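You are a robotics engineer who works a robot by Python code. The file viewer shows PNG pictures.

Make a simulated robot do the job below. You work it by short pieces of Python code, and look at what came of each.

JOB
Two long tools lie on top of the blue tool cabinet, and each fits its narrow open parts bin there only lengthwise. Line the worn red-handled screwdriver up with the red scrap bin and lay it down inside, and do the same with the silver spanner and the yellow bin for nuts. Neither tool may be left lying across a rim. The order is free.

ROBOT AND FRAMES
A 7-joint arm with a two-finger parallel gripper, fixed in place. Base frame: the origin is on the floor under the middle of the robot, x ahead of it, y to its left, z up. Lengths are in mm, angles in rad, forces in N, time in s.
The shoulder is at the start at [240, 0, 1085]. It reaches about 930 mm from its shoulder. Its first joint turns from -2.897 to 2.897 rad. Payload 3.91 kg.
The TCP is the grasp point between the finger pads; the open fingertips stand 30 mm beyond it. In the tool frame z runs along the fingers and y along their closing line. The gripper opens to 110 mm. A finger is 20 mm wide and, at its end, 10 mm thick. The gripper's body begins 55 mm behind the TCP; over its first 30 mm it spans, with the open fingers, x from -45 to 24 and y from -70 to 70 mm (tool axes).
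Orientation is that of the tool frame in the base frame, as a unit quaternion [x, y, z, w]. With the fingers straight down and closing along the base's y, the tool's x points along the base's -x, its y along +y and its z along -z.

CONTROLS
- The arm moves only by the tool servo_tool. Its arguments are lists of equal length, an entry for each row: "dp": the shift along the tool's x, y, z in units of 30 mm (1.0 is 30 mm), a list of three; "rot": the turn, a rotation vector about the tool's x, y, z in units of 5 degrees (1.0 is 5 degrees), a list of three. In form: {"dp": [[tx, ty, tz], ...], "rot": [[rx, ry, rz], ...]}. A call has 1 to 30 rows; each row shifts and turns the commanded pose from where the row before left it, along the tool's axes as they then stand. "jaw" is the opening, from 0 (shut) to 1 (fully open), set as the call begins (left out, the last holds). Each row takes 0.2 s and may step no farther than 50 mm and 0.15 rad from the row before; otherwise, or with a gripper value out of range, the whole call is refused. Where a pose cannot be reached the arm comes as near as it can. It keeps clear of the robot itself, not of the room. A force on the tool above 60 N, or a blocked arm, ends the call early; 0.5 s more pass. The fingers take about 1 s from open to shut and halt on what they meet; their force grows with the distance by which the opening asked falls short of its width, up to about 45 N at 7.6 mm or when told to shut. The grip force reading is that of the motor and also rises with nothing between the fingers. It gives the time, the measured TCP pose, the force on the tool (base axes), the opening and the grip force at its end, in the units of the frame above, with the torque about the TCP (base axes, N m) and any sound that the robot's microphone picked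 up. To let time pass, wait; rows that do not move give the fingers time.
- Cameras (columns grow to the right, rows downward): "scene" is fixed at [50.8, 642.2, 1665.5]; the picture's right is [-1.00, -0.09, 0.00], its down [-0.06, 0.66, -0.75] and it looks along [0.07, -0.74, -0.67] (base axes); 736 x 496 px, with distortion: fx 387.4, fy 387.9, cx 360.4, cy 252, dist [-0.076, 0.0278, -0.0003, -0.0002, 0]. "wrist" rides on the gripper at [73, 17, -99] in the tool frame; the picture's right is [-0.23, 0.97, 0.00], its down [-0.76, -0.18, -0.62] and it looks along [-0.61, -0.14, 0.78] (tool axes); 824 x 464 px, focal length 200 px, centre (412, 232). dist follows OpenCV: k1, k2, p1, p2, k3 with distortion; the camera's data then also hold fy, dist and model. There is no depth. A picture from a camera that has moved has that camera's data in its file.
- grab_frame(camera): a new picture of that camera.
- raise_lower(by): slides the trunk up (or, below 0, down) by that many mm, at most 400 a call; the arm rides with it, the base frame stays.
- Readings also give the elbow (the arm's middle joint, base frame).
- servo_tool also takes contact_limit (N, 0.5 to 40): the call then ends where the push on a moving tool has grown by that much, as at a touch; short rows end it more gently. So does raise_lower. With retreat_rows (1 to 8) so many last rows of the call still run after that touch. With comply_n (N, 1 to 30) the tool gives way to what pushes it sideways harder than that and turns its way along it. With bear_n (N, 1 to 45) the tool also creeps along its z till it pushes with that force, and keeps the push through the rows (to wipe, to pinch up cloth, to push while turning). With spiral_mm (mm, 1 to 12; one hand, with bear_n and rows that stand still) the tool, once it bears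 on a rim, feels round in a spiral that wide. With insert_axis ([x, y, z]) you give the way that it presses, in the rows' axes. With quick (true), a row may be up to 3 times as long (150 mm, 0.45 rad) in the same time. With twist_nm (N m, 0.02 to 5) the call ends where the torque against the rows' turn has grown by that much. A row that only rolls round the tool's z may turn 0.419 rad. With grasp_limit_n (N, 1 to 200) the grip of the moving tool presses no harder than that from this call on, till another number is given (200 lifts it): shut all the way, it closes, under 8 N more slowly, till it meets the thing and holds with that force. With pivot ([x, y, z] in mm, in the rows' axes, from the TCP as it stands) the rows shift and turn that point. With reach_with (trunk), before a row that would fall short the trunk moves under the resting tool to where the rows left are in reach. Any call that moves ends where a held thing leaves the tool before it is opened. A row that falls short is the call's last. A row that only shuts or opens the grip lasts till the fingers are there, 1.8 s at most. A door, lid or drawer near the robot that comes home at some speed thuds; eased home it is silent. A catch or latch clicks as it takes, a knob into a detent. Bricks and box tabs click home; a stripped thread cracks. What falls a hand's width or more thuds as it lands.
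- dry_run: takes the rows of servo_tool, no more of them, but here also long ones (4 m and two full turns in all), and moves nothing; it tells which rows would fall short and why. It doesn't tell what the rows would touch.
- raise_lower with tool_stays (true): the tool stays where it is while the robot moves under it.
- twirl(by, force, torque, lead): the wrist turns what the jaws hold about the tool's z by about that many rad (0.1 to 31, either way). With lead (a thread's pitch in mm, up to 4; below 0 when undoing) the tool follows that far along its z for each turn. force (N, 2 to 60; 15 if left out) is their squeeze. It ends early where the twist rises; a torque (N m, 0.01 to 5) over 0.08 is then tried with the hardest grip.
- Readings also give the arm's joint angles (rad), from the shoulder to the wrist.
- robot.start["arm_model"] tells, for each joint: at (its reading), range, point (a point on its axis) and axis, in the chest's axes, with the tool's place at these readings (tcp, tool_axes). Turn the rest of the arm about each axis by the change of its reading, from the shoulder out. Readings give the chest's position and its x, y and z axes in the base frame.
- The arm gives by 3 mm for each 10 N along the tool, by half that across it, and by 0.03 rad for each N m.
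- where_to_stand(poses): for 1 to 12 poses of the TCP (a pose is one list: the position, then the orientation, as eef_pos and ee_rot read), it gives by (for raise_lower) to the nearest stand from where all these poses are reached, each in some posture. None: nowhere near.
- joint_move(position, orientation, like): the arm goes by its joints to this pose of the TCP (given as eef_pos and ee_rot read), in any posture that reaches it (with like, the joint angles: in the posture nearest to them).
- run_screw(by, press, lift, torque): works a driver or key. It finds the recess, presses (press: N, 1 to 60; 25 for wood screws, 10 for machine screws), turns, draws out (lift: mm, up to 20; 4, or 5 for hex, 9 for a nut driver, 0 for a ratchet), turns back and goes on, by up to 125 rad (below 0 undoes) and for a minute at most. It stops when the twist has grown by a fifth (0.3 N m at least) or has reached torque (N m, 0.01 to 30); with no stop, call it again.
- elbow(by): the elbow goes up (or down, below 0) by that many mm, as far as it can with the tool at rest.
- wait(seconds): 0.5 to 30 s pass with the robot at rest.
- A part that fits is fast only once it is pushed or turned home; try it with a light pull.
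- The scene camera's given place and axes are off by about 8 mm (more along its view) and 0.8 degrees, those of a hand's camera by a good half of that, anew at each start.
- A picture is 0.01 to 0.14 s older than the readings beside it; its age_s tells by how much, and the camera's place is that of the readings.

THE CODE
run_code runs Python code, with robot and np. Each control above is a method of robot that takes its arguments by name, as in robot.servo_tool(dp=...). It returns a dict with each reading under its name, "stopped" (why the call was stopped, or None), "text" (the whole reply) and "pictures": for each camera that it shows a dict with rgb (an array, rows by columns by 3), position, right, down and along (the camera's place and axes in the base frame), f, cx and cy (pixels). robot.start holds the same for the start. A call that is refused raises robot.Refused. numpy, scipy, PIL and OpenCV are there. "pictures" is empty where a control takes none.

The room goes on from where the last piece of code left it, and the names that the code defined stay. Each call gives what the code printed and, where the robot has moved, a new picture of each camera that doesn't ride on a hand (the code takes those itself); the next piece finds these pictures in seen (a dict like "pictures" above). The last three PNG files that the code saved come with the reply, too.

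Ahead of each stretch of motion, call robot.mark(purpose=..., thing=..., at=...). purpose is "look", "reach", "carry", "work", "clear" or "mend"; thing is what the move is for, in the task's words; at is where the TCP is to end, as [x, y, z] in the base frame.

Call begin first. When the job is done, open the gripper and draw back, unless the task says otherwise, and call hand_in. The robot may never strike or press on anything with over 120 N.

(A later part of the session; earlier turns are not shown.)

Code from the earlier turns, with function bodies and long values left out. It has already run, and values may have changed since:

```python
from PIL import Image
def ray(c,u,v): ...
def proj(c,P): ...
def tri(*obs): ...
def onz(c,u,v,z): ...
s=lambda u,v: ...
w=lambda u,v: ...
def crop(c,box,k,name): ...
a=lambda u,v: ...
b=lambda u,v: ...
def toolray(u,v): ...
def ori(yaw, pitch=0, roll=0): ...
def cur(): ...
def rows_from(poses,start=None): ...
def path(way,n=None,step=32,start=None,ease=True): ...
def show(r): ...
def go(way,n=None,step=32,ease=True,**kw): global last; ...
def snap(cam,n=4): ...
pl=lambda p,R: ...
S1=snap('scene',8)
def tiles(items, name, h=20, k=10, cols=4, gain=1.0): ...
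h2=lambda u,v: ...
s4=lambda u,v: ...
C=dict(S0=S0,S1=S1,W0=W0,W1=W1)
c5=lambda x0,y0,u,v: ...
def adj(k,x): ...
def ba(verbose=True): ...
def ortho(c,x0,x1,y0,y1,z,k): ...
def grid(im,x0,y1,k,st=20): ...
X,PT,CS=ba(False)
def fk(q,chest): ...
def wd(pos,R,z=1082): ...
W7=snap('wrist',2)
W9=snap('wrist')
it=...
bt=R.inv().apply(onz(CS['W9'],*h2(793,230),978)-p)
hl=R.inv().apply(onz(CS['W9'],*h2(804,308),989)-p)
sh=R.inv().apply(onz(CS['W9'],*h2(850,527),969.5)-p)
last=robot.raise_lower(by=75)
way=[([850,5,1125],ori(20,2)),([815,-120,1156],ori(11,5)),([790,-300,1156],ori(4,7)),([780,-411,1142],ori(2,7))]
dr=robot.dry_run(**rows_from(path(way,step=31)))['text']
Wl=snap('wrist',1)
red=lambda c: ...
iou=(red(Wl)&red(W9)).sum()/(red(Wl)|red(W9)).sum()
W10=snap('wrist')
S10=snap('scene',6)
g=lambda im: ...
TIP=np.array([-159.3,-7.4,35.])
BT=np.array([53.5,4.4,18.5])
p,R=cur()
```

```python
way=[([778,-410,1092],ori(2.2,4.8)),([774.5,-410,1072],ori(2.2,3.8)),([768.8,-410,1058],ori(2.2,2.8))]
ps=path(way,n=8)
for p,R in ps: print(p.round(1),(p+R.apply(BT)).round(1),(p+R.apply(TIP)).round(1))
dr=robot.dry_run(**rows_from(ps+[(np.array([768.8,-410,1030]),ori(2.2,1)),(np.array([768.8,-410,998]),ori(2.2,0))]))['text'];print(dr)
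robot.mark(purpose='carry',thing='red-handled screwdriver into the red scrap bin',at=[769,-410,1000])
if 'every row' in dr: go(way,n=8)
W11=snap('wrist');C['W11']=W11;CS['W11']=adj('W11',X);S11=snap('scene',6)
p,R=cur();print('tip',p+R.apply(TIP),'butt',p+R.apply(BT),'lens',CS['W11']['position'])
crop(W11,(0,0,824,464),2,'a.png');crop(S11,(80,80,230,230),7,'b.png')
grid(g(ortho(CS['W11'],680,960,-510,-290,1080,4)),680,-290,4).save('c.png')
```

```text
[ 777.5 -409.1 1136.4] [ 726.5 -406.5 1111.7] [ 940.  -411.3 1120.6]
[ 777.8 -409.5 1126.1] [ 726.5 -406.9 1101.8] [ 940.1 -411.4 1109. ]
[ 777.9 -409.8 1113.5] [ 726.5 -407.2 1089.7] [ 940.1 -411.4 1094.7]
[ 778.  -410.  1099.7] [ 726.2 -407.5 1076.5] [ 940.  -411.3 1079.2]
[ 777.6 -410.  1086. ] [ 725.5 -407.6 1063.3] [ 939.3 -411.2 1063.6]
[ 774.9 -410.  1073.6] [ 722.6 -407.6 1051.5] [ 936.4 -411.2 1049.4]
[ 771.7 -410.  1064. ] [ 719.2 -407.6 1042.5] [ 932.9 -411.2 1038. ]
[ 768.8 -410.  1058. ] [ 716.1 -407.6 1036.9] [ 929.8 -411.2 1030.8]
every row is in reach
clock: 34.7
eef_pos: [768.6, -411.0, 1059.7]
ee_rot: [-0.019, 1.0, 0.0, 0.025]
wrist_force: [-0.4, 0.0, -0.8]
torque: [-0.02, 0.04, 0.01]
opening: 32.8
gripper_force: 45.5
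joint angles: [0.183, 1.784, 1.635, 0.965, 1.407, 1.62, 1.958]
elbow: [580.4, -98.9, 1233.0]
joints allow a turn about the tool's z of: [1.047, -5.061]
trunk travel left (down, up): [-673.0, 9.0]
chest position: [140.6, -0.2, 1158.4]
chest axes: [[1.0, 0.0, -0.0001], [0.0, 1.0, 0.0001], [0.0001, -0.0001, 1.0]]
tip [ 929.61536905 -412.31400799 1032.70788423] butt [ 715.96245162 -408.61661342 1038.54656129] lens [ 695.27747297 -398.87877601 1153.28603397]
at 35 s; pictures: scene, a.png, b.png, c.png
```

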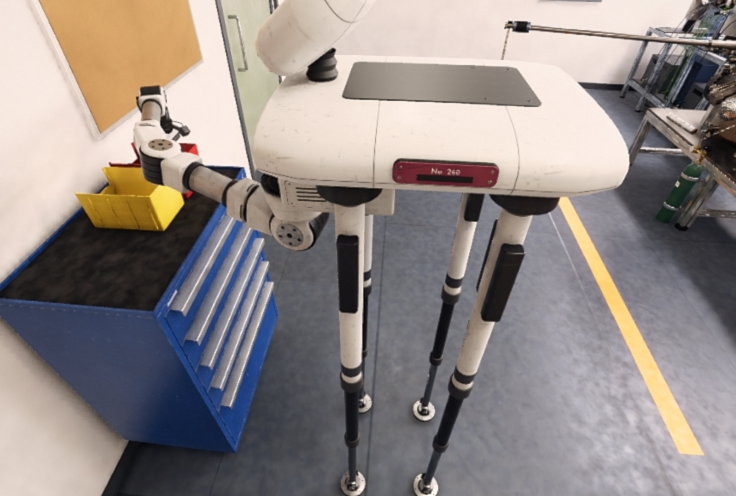

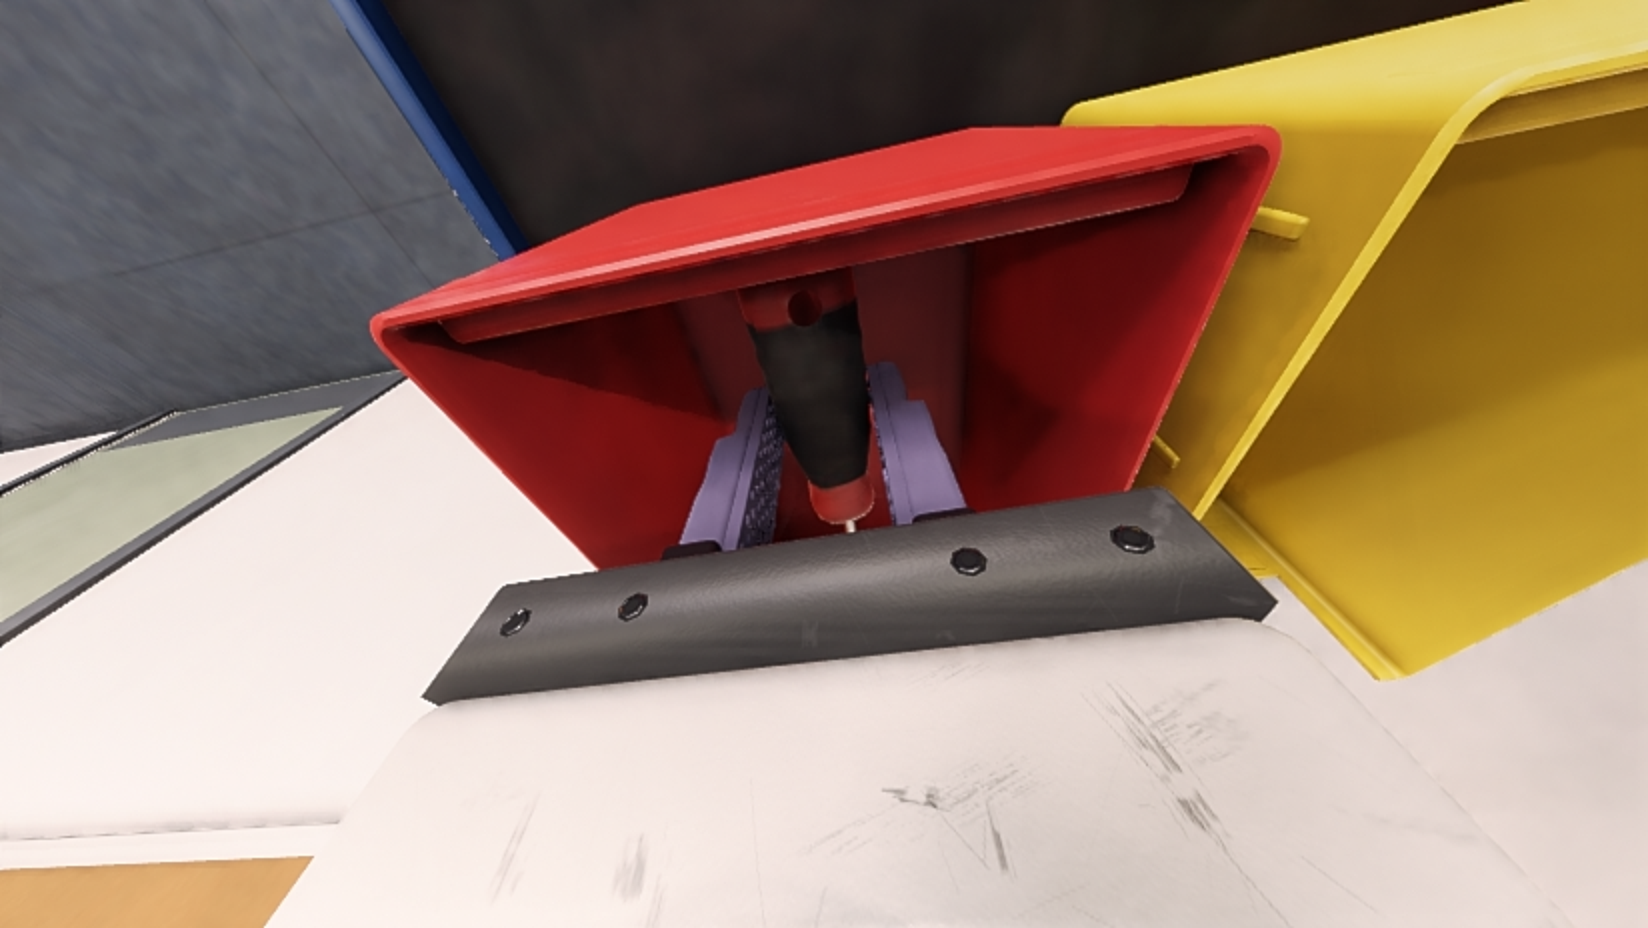

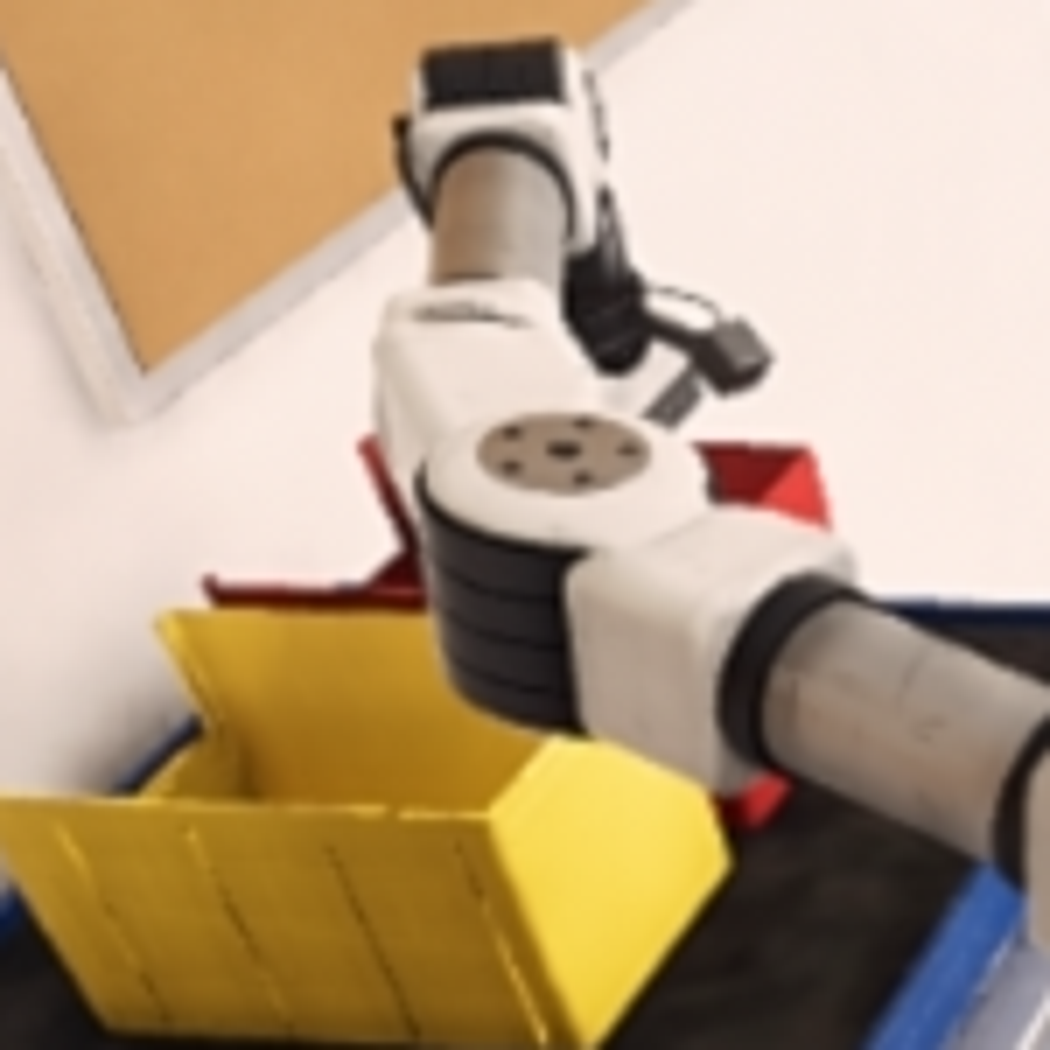

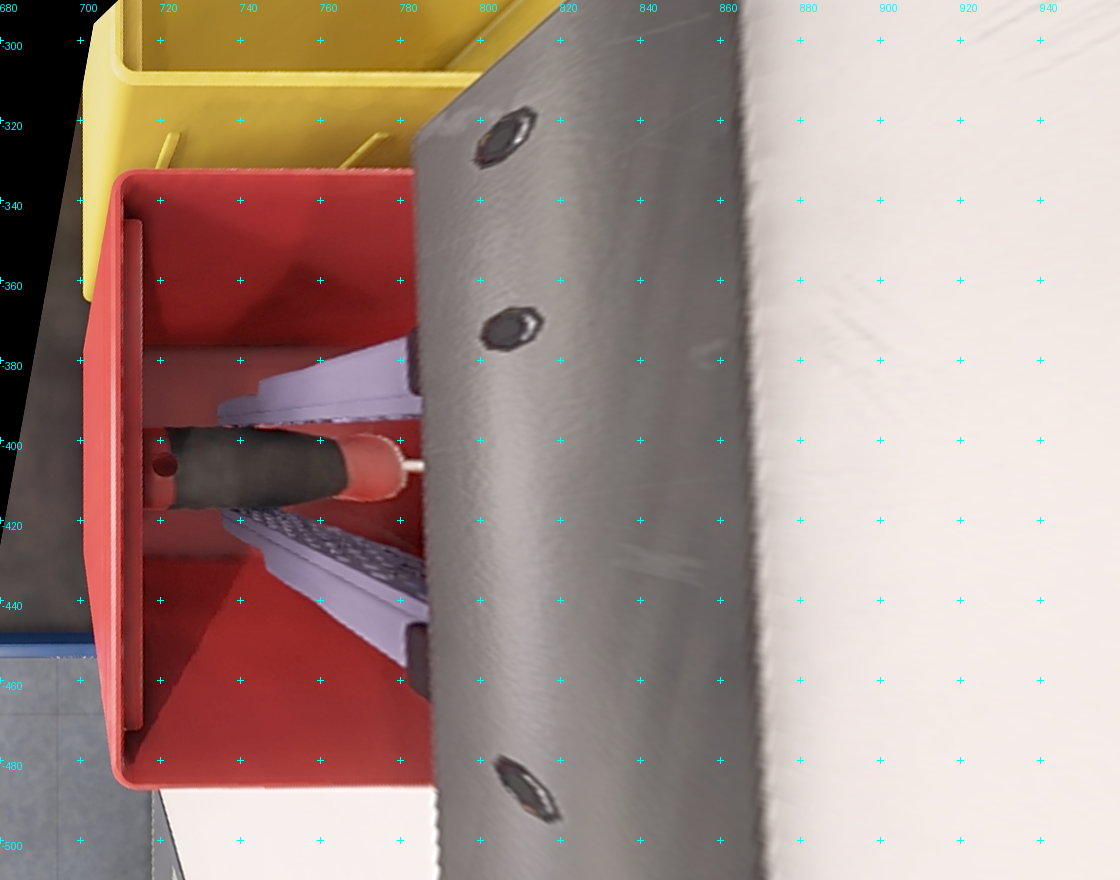

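```python
zs=list(np.arange(1054.9,1005,-4.8))+[1003.5,1001.5,1000,998.5,997]
ps=[(np.array([768.6,-411+min(1,(i+1)/4),z]),ori(2.2,max(0,2.8*(1-(i+1)/9)))) for i,z in enumerate(zs)]
last=robot.servo_tool(**rows_from(ps),contact_limit=2.5);print(last['text'])
W12=snap('wrist');C['W12']=W12;CS['W12']=adj('W12',X);S12=snap('scene',6)
p,R=cur();print('tip',p+R.apply(TIP),'butt',p+R.apply(BT),'lens',CS['W12']['position'])
Image.fromarray(g(W12['rgb'])).resize((1648,928),Image.BICUBIC).save('a.png');crop(S12,(80,80,230,230),7,'b.png')
```

```text
clock: 38.4
eef_pos: [771.5, -410.3, 1000.2]
ee_rot: [-0.019, 1.0, -0.001, 0.001]
wrist_force: [-1.0, 0.1, -0.3]
torque: [-0.01, -0.02, -0.02]
opening: 32.8
gripper_force: 45.1
joint angles: [0.178, 1.695, 1.662, 0.962, 1.417, 1.566, 1.969]
elbow: [587.9, -97.4, 1199.0]
joints allow a turn about the tool's z of: [0.873, -5.061]
trunk travel left (down, up): [-674.0, 9.0]
chest position: [140.5, -0.1, 1158.4]
chest axes: [[1.0, 0.0, 0.0], [0.0, 1.0, 0.0], [0.0, 0.0, 1.0]]
stopped in row 16: the force on the tool changed by as much as was asked; the commanded pose now lies on the row's line, as far along as the tool got
tip [ 931.03709593 -411.71176753  965.52764886] butt [ 717.90927873 -407.97183752  981.58618112] lens [ 700.66181814 -397.38600088 1095.89138338]
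at 38 s; pictures: scene, a.png, b.png
```

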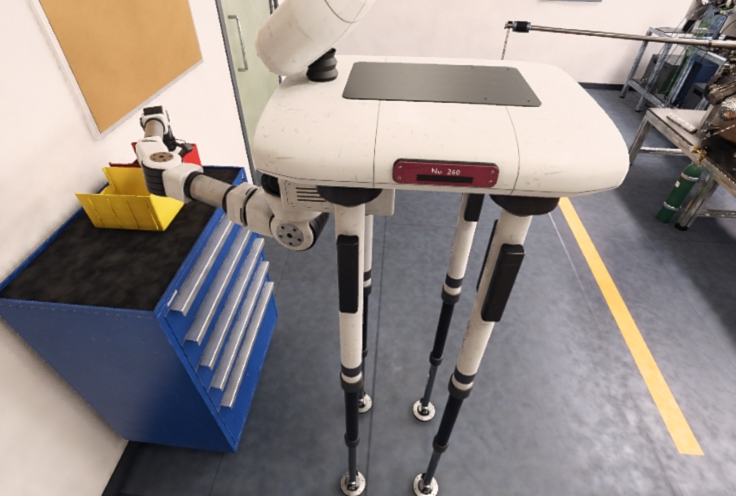

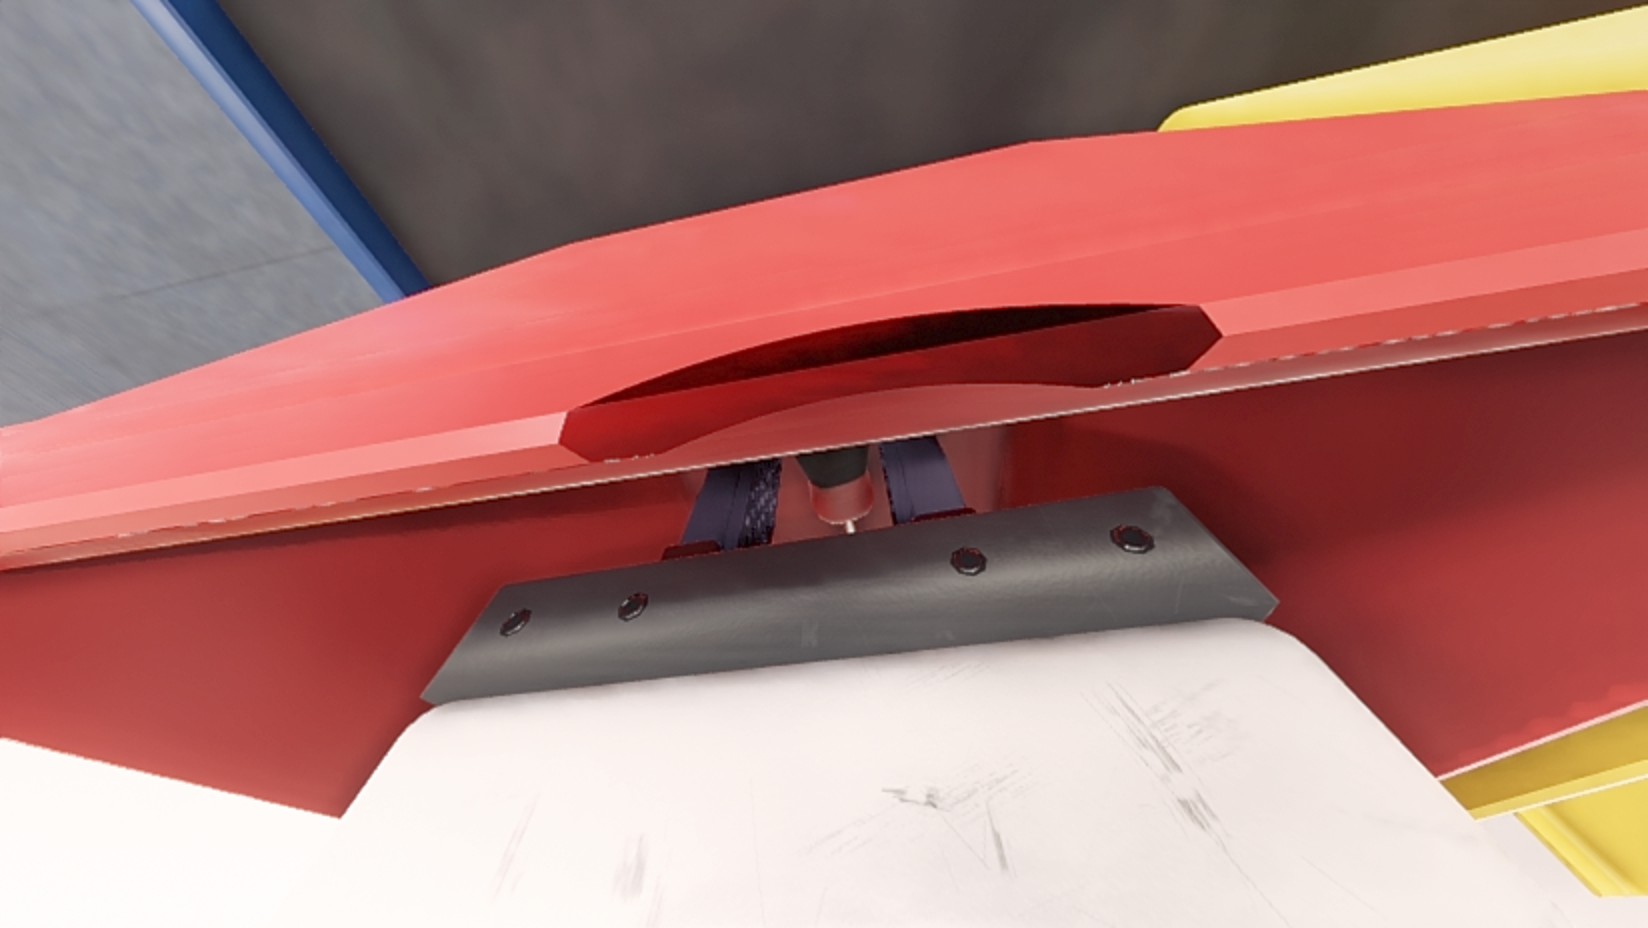

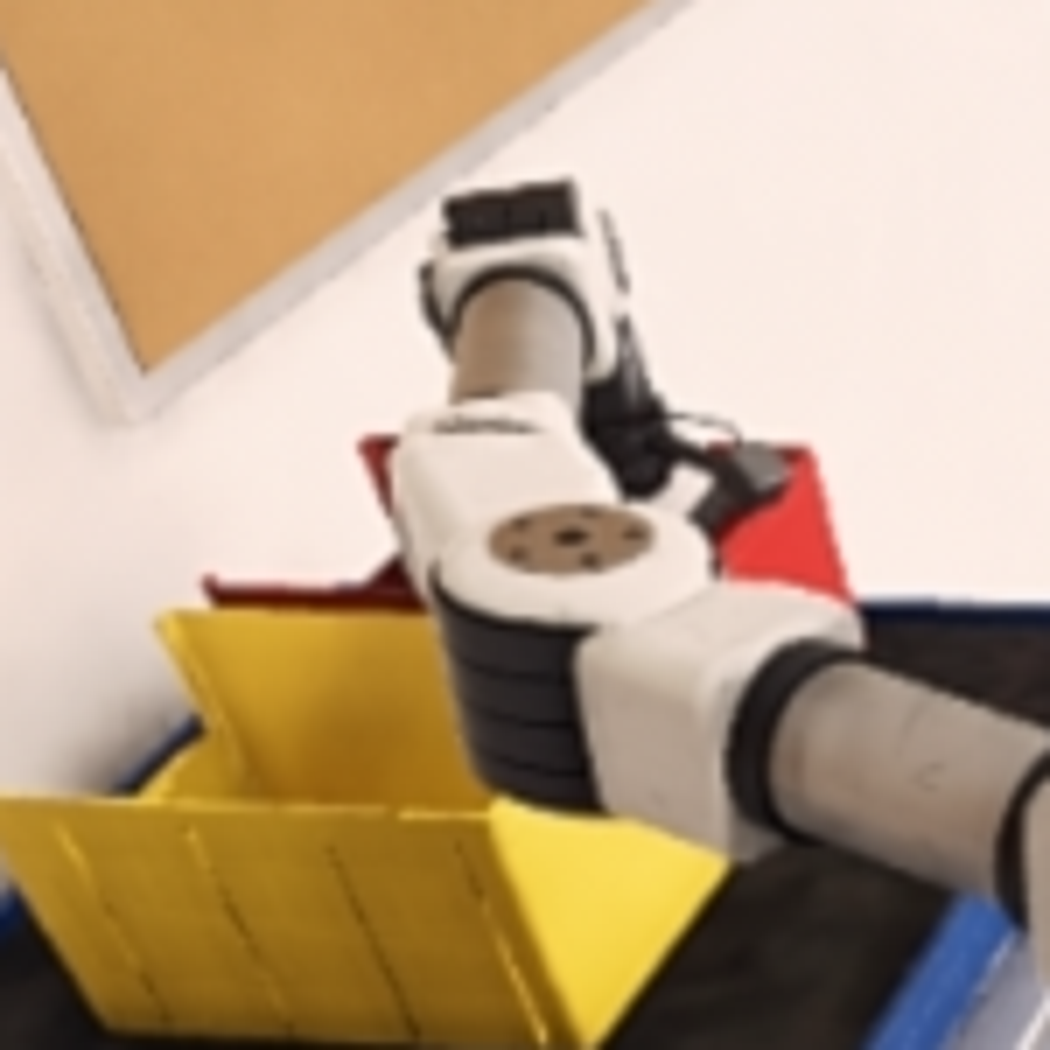

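```python
ps=[cur(),cur()]+path([([773,-410,1060],ori(2,2)),([786,-408,1156],ori(1,9))],n=8)
dr=robot.dry_run(**rows_from(ps))['text'];print(dr)
robot.mark(purpose='clear',thing='red-handled screwdriver',at=[786,-408,1156])
if 'every row' in dr:
    last=robot.servo_tool(**rows_from(ps),jaw=0.48);print(last['text'])
W13=snap('wrist');C['W13']=W13;CS['W13']=adj('W13',X)
Image.fromarray(g(W13['rgb'])).resize((1648,928),Image.BICUBIC).save('a.png')
grid(g(ortho(CS['W13'],680,980,-510,-150,967,3)),680,-150,3).save('b.png')
```

```text
every row is in reach
clock: 41.3
eef_pos: [785.7, -408.1, 1157.3]
ee_rot: [-0.01, 0.997, 0.002, 0.073]
wrist_force: [-0.8, 0.1, 0.4]
torque: [0.0, -0.03, 0.0]
opening: 52.4
gripper_force: 0.1
joint angles: [0.241, 1.911, 1.613, 0.822, 1.424, 1.707, 2.059]
elbow: [561.6, -115.0, 1277.8]
joints allow a turn about the tool's z of: [0.873, -5.061]
trunk travel left (down, up): [-674.0, 9.0]
chest position: [140.5, -0.1, 1158.4]
chest axes: [[1.0, 0.0, 0.0], [0.0, 1.0, 0.0], [0.0, 0.0, 1.0]]
at 41 s; pictures: scene, a.png, b.png
```

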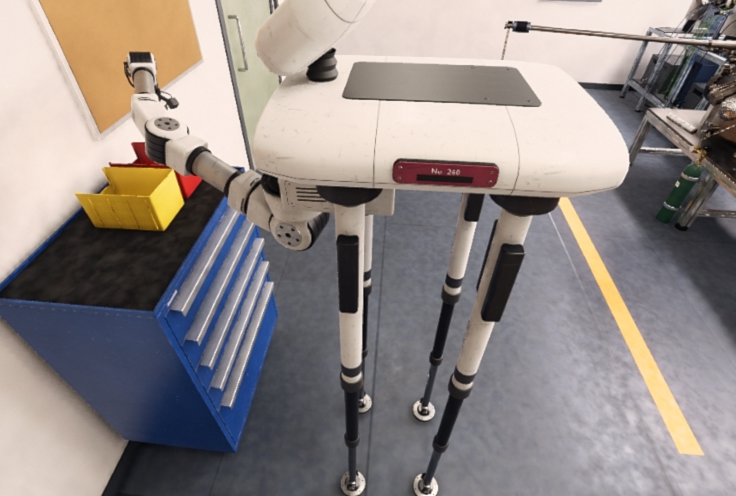

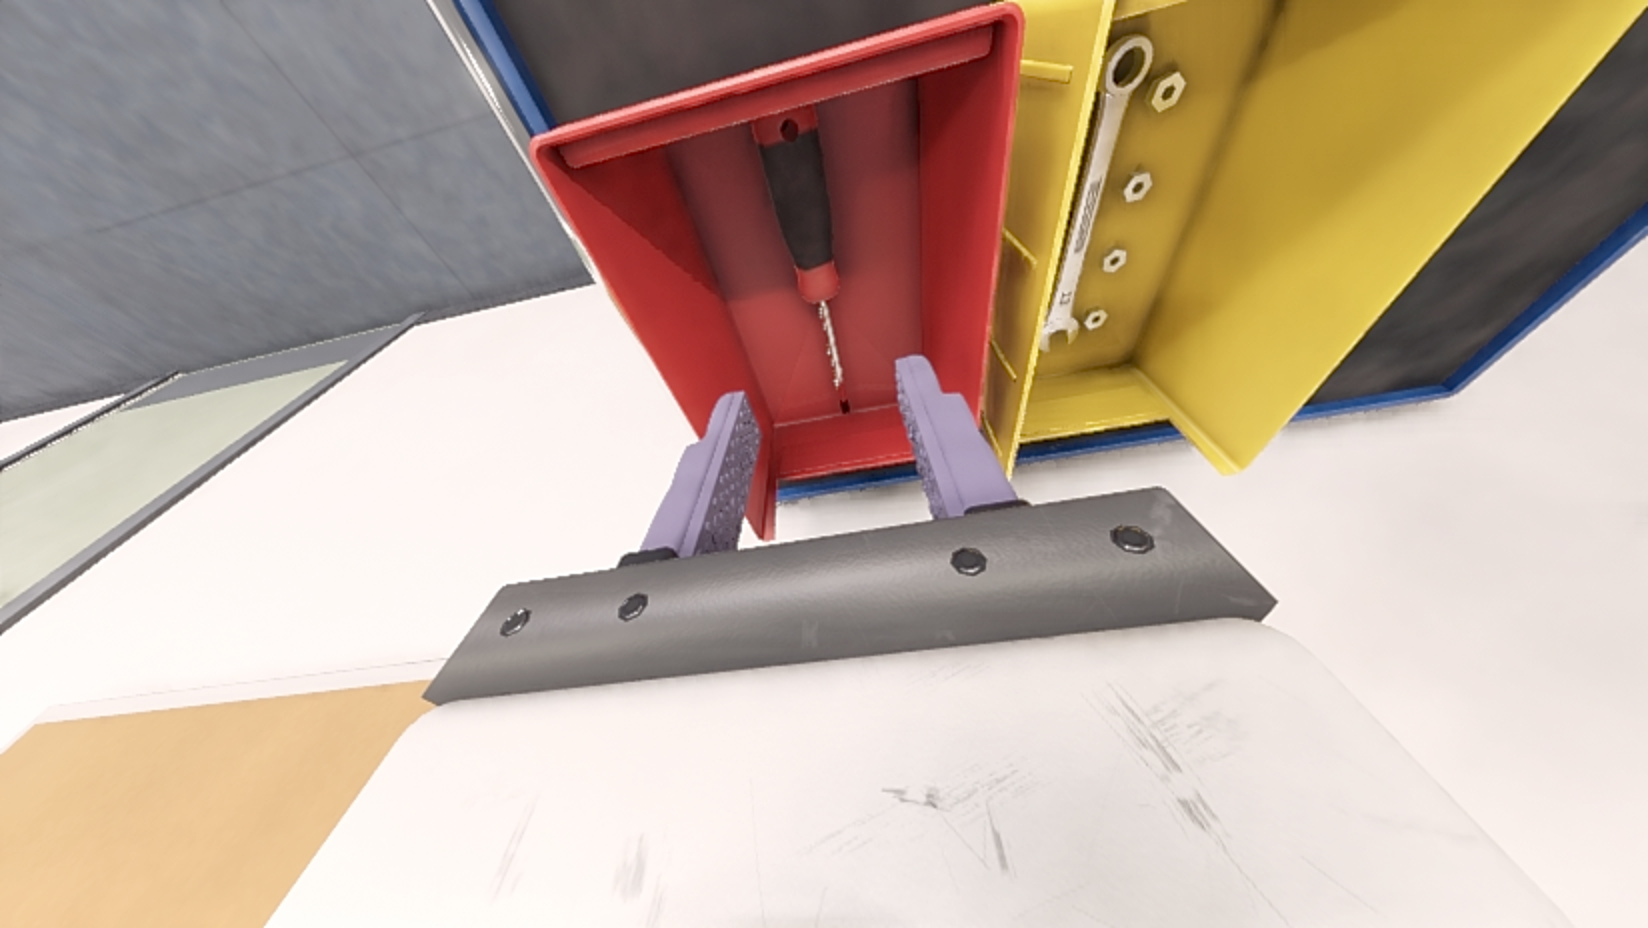

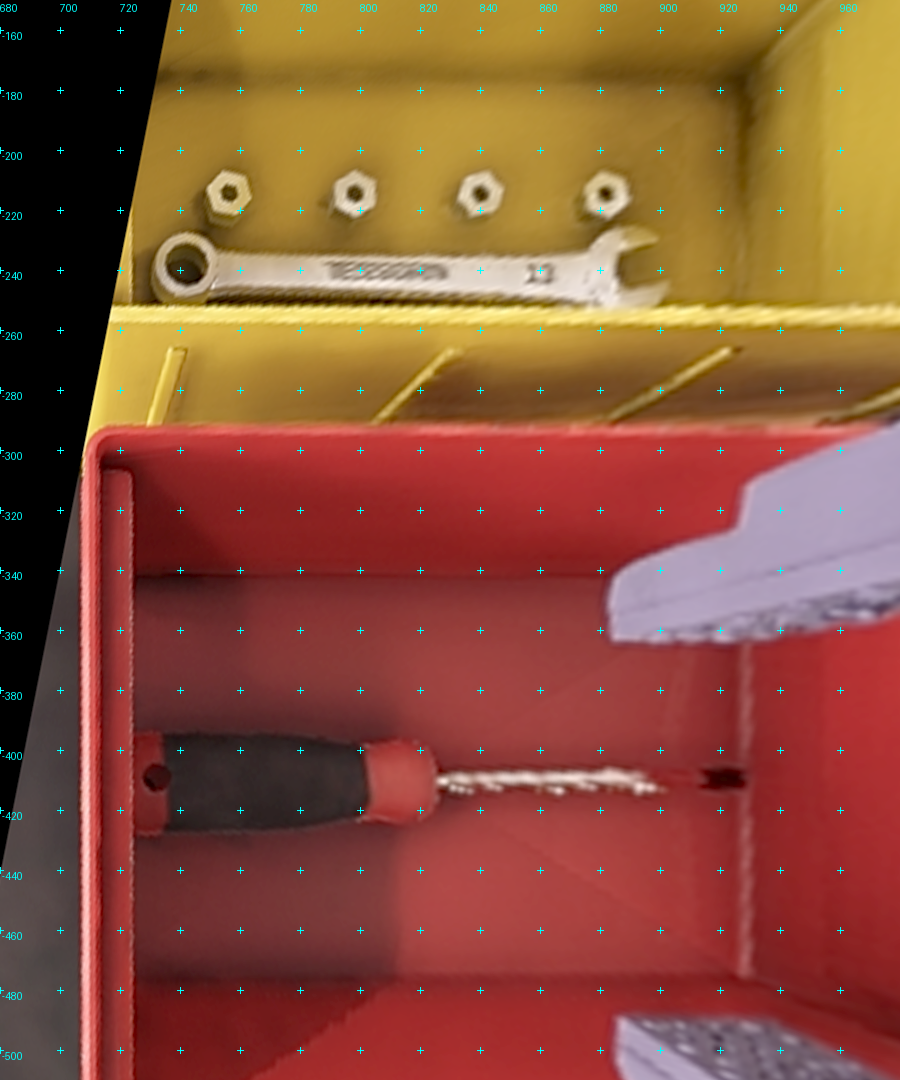

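```python
way=[([640,-340,1210],ori(0,3))]
dr=robot.dry_run(**rows_from(path(way)))['text'];print(dr)
robot.mark(purpose='clear',thing='red scrap bin',at=[640,-340,1210])
if 'every row' in dr: go(way,jaw=1.0)
S14=snap('scene',4)
Image.fromarray(np.hstack([S1['rgb'][120:250,60:230],S14['rgb'][120:250,60:230]])).resize((1700,650),Image.BICUBIC).save('a.png')
```

```text
every row is in reach
clock: 43.2
eef_pos: [637.6, -342.5, 1209.4]
ee_rot: [-0.001, 1.0, -0.002, 0.03]
wrist_force: [0.4, -0.9, -0.4]
torque: [0.0, -0.01, -0.03]
opening: 109.8
gripper_force: 0.0
joint angles: [-0.12, 2.028, 1.374, 1.503, 1.178, 1.768, 1.674]
elbow: [561.7, 3.6, 1320.7]
joints allow a turn about the tool's z of: [1.396, -4.712]
trunk travel left (down, up): [-674.0, 9.0]
chest position: [140.6, -0.2, 1158.4]
chest axes: [[1.0, 0.0, -0.0001], [0.0, 1.0, 0.0001], [0.0001, -0.0001, 1.0]]
at 43 s; pictures: scene, a.png
```

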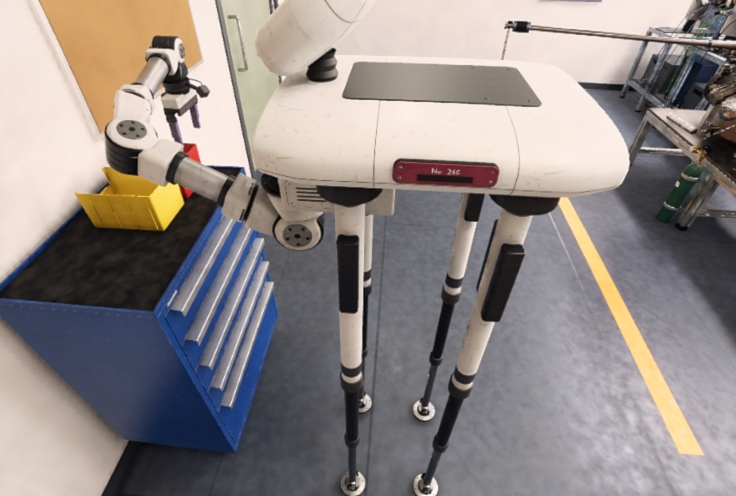

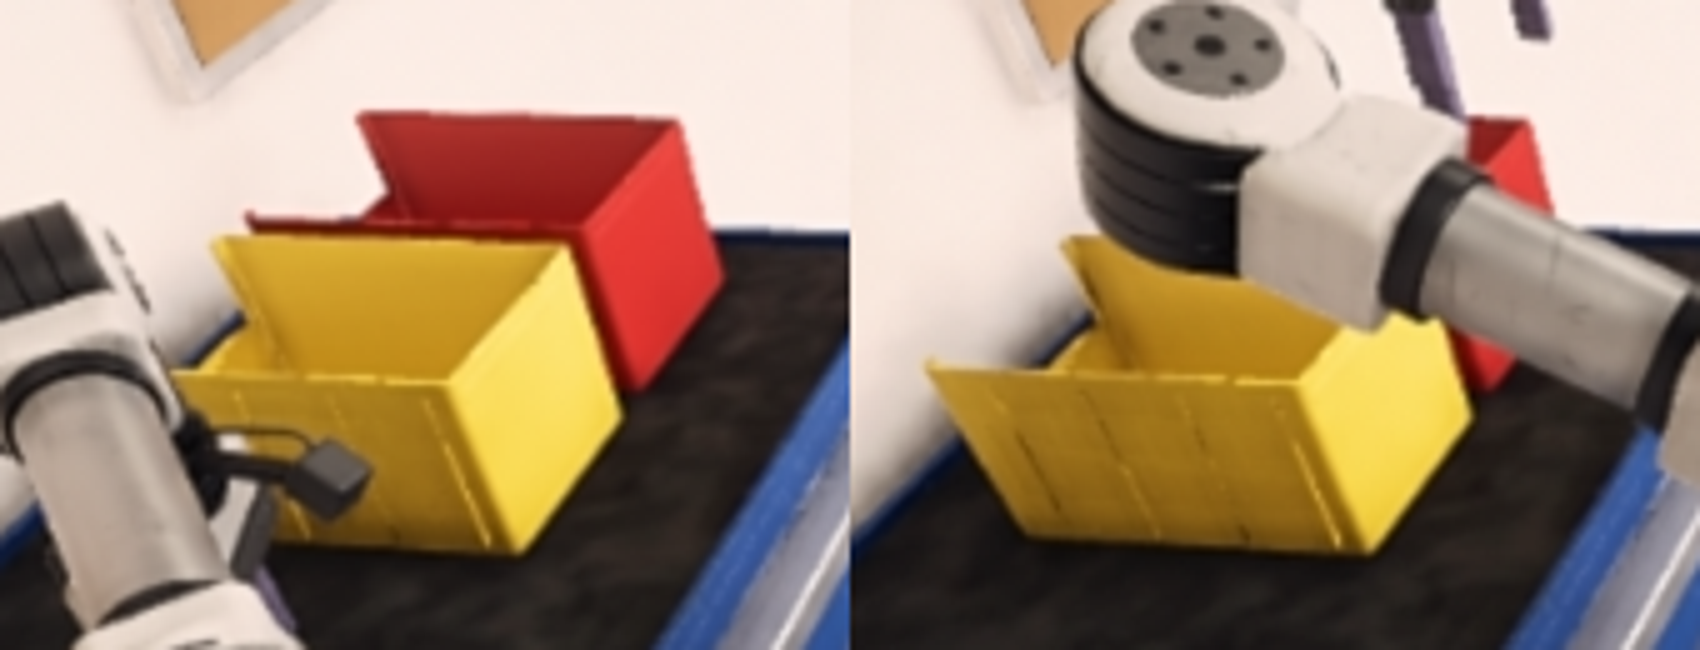

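Request:
hand_in()

```text
Handed in.
```

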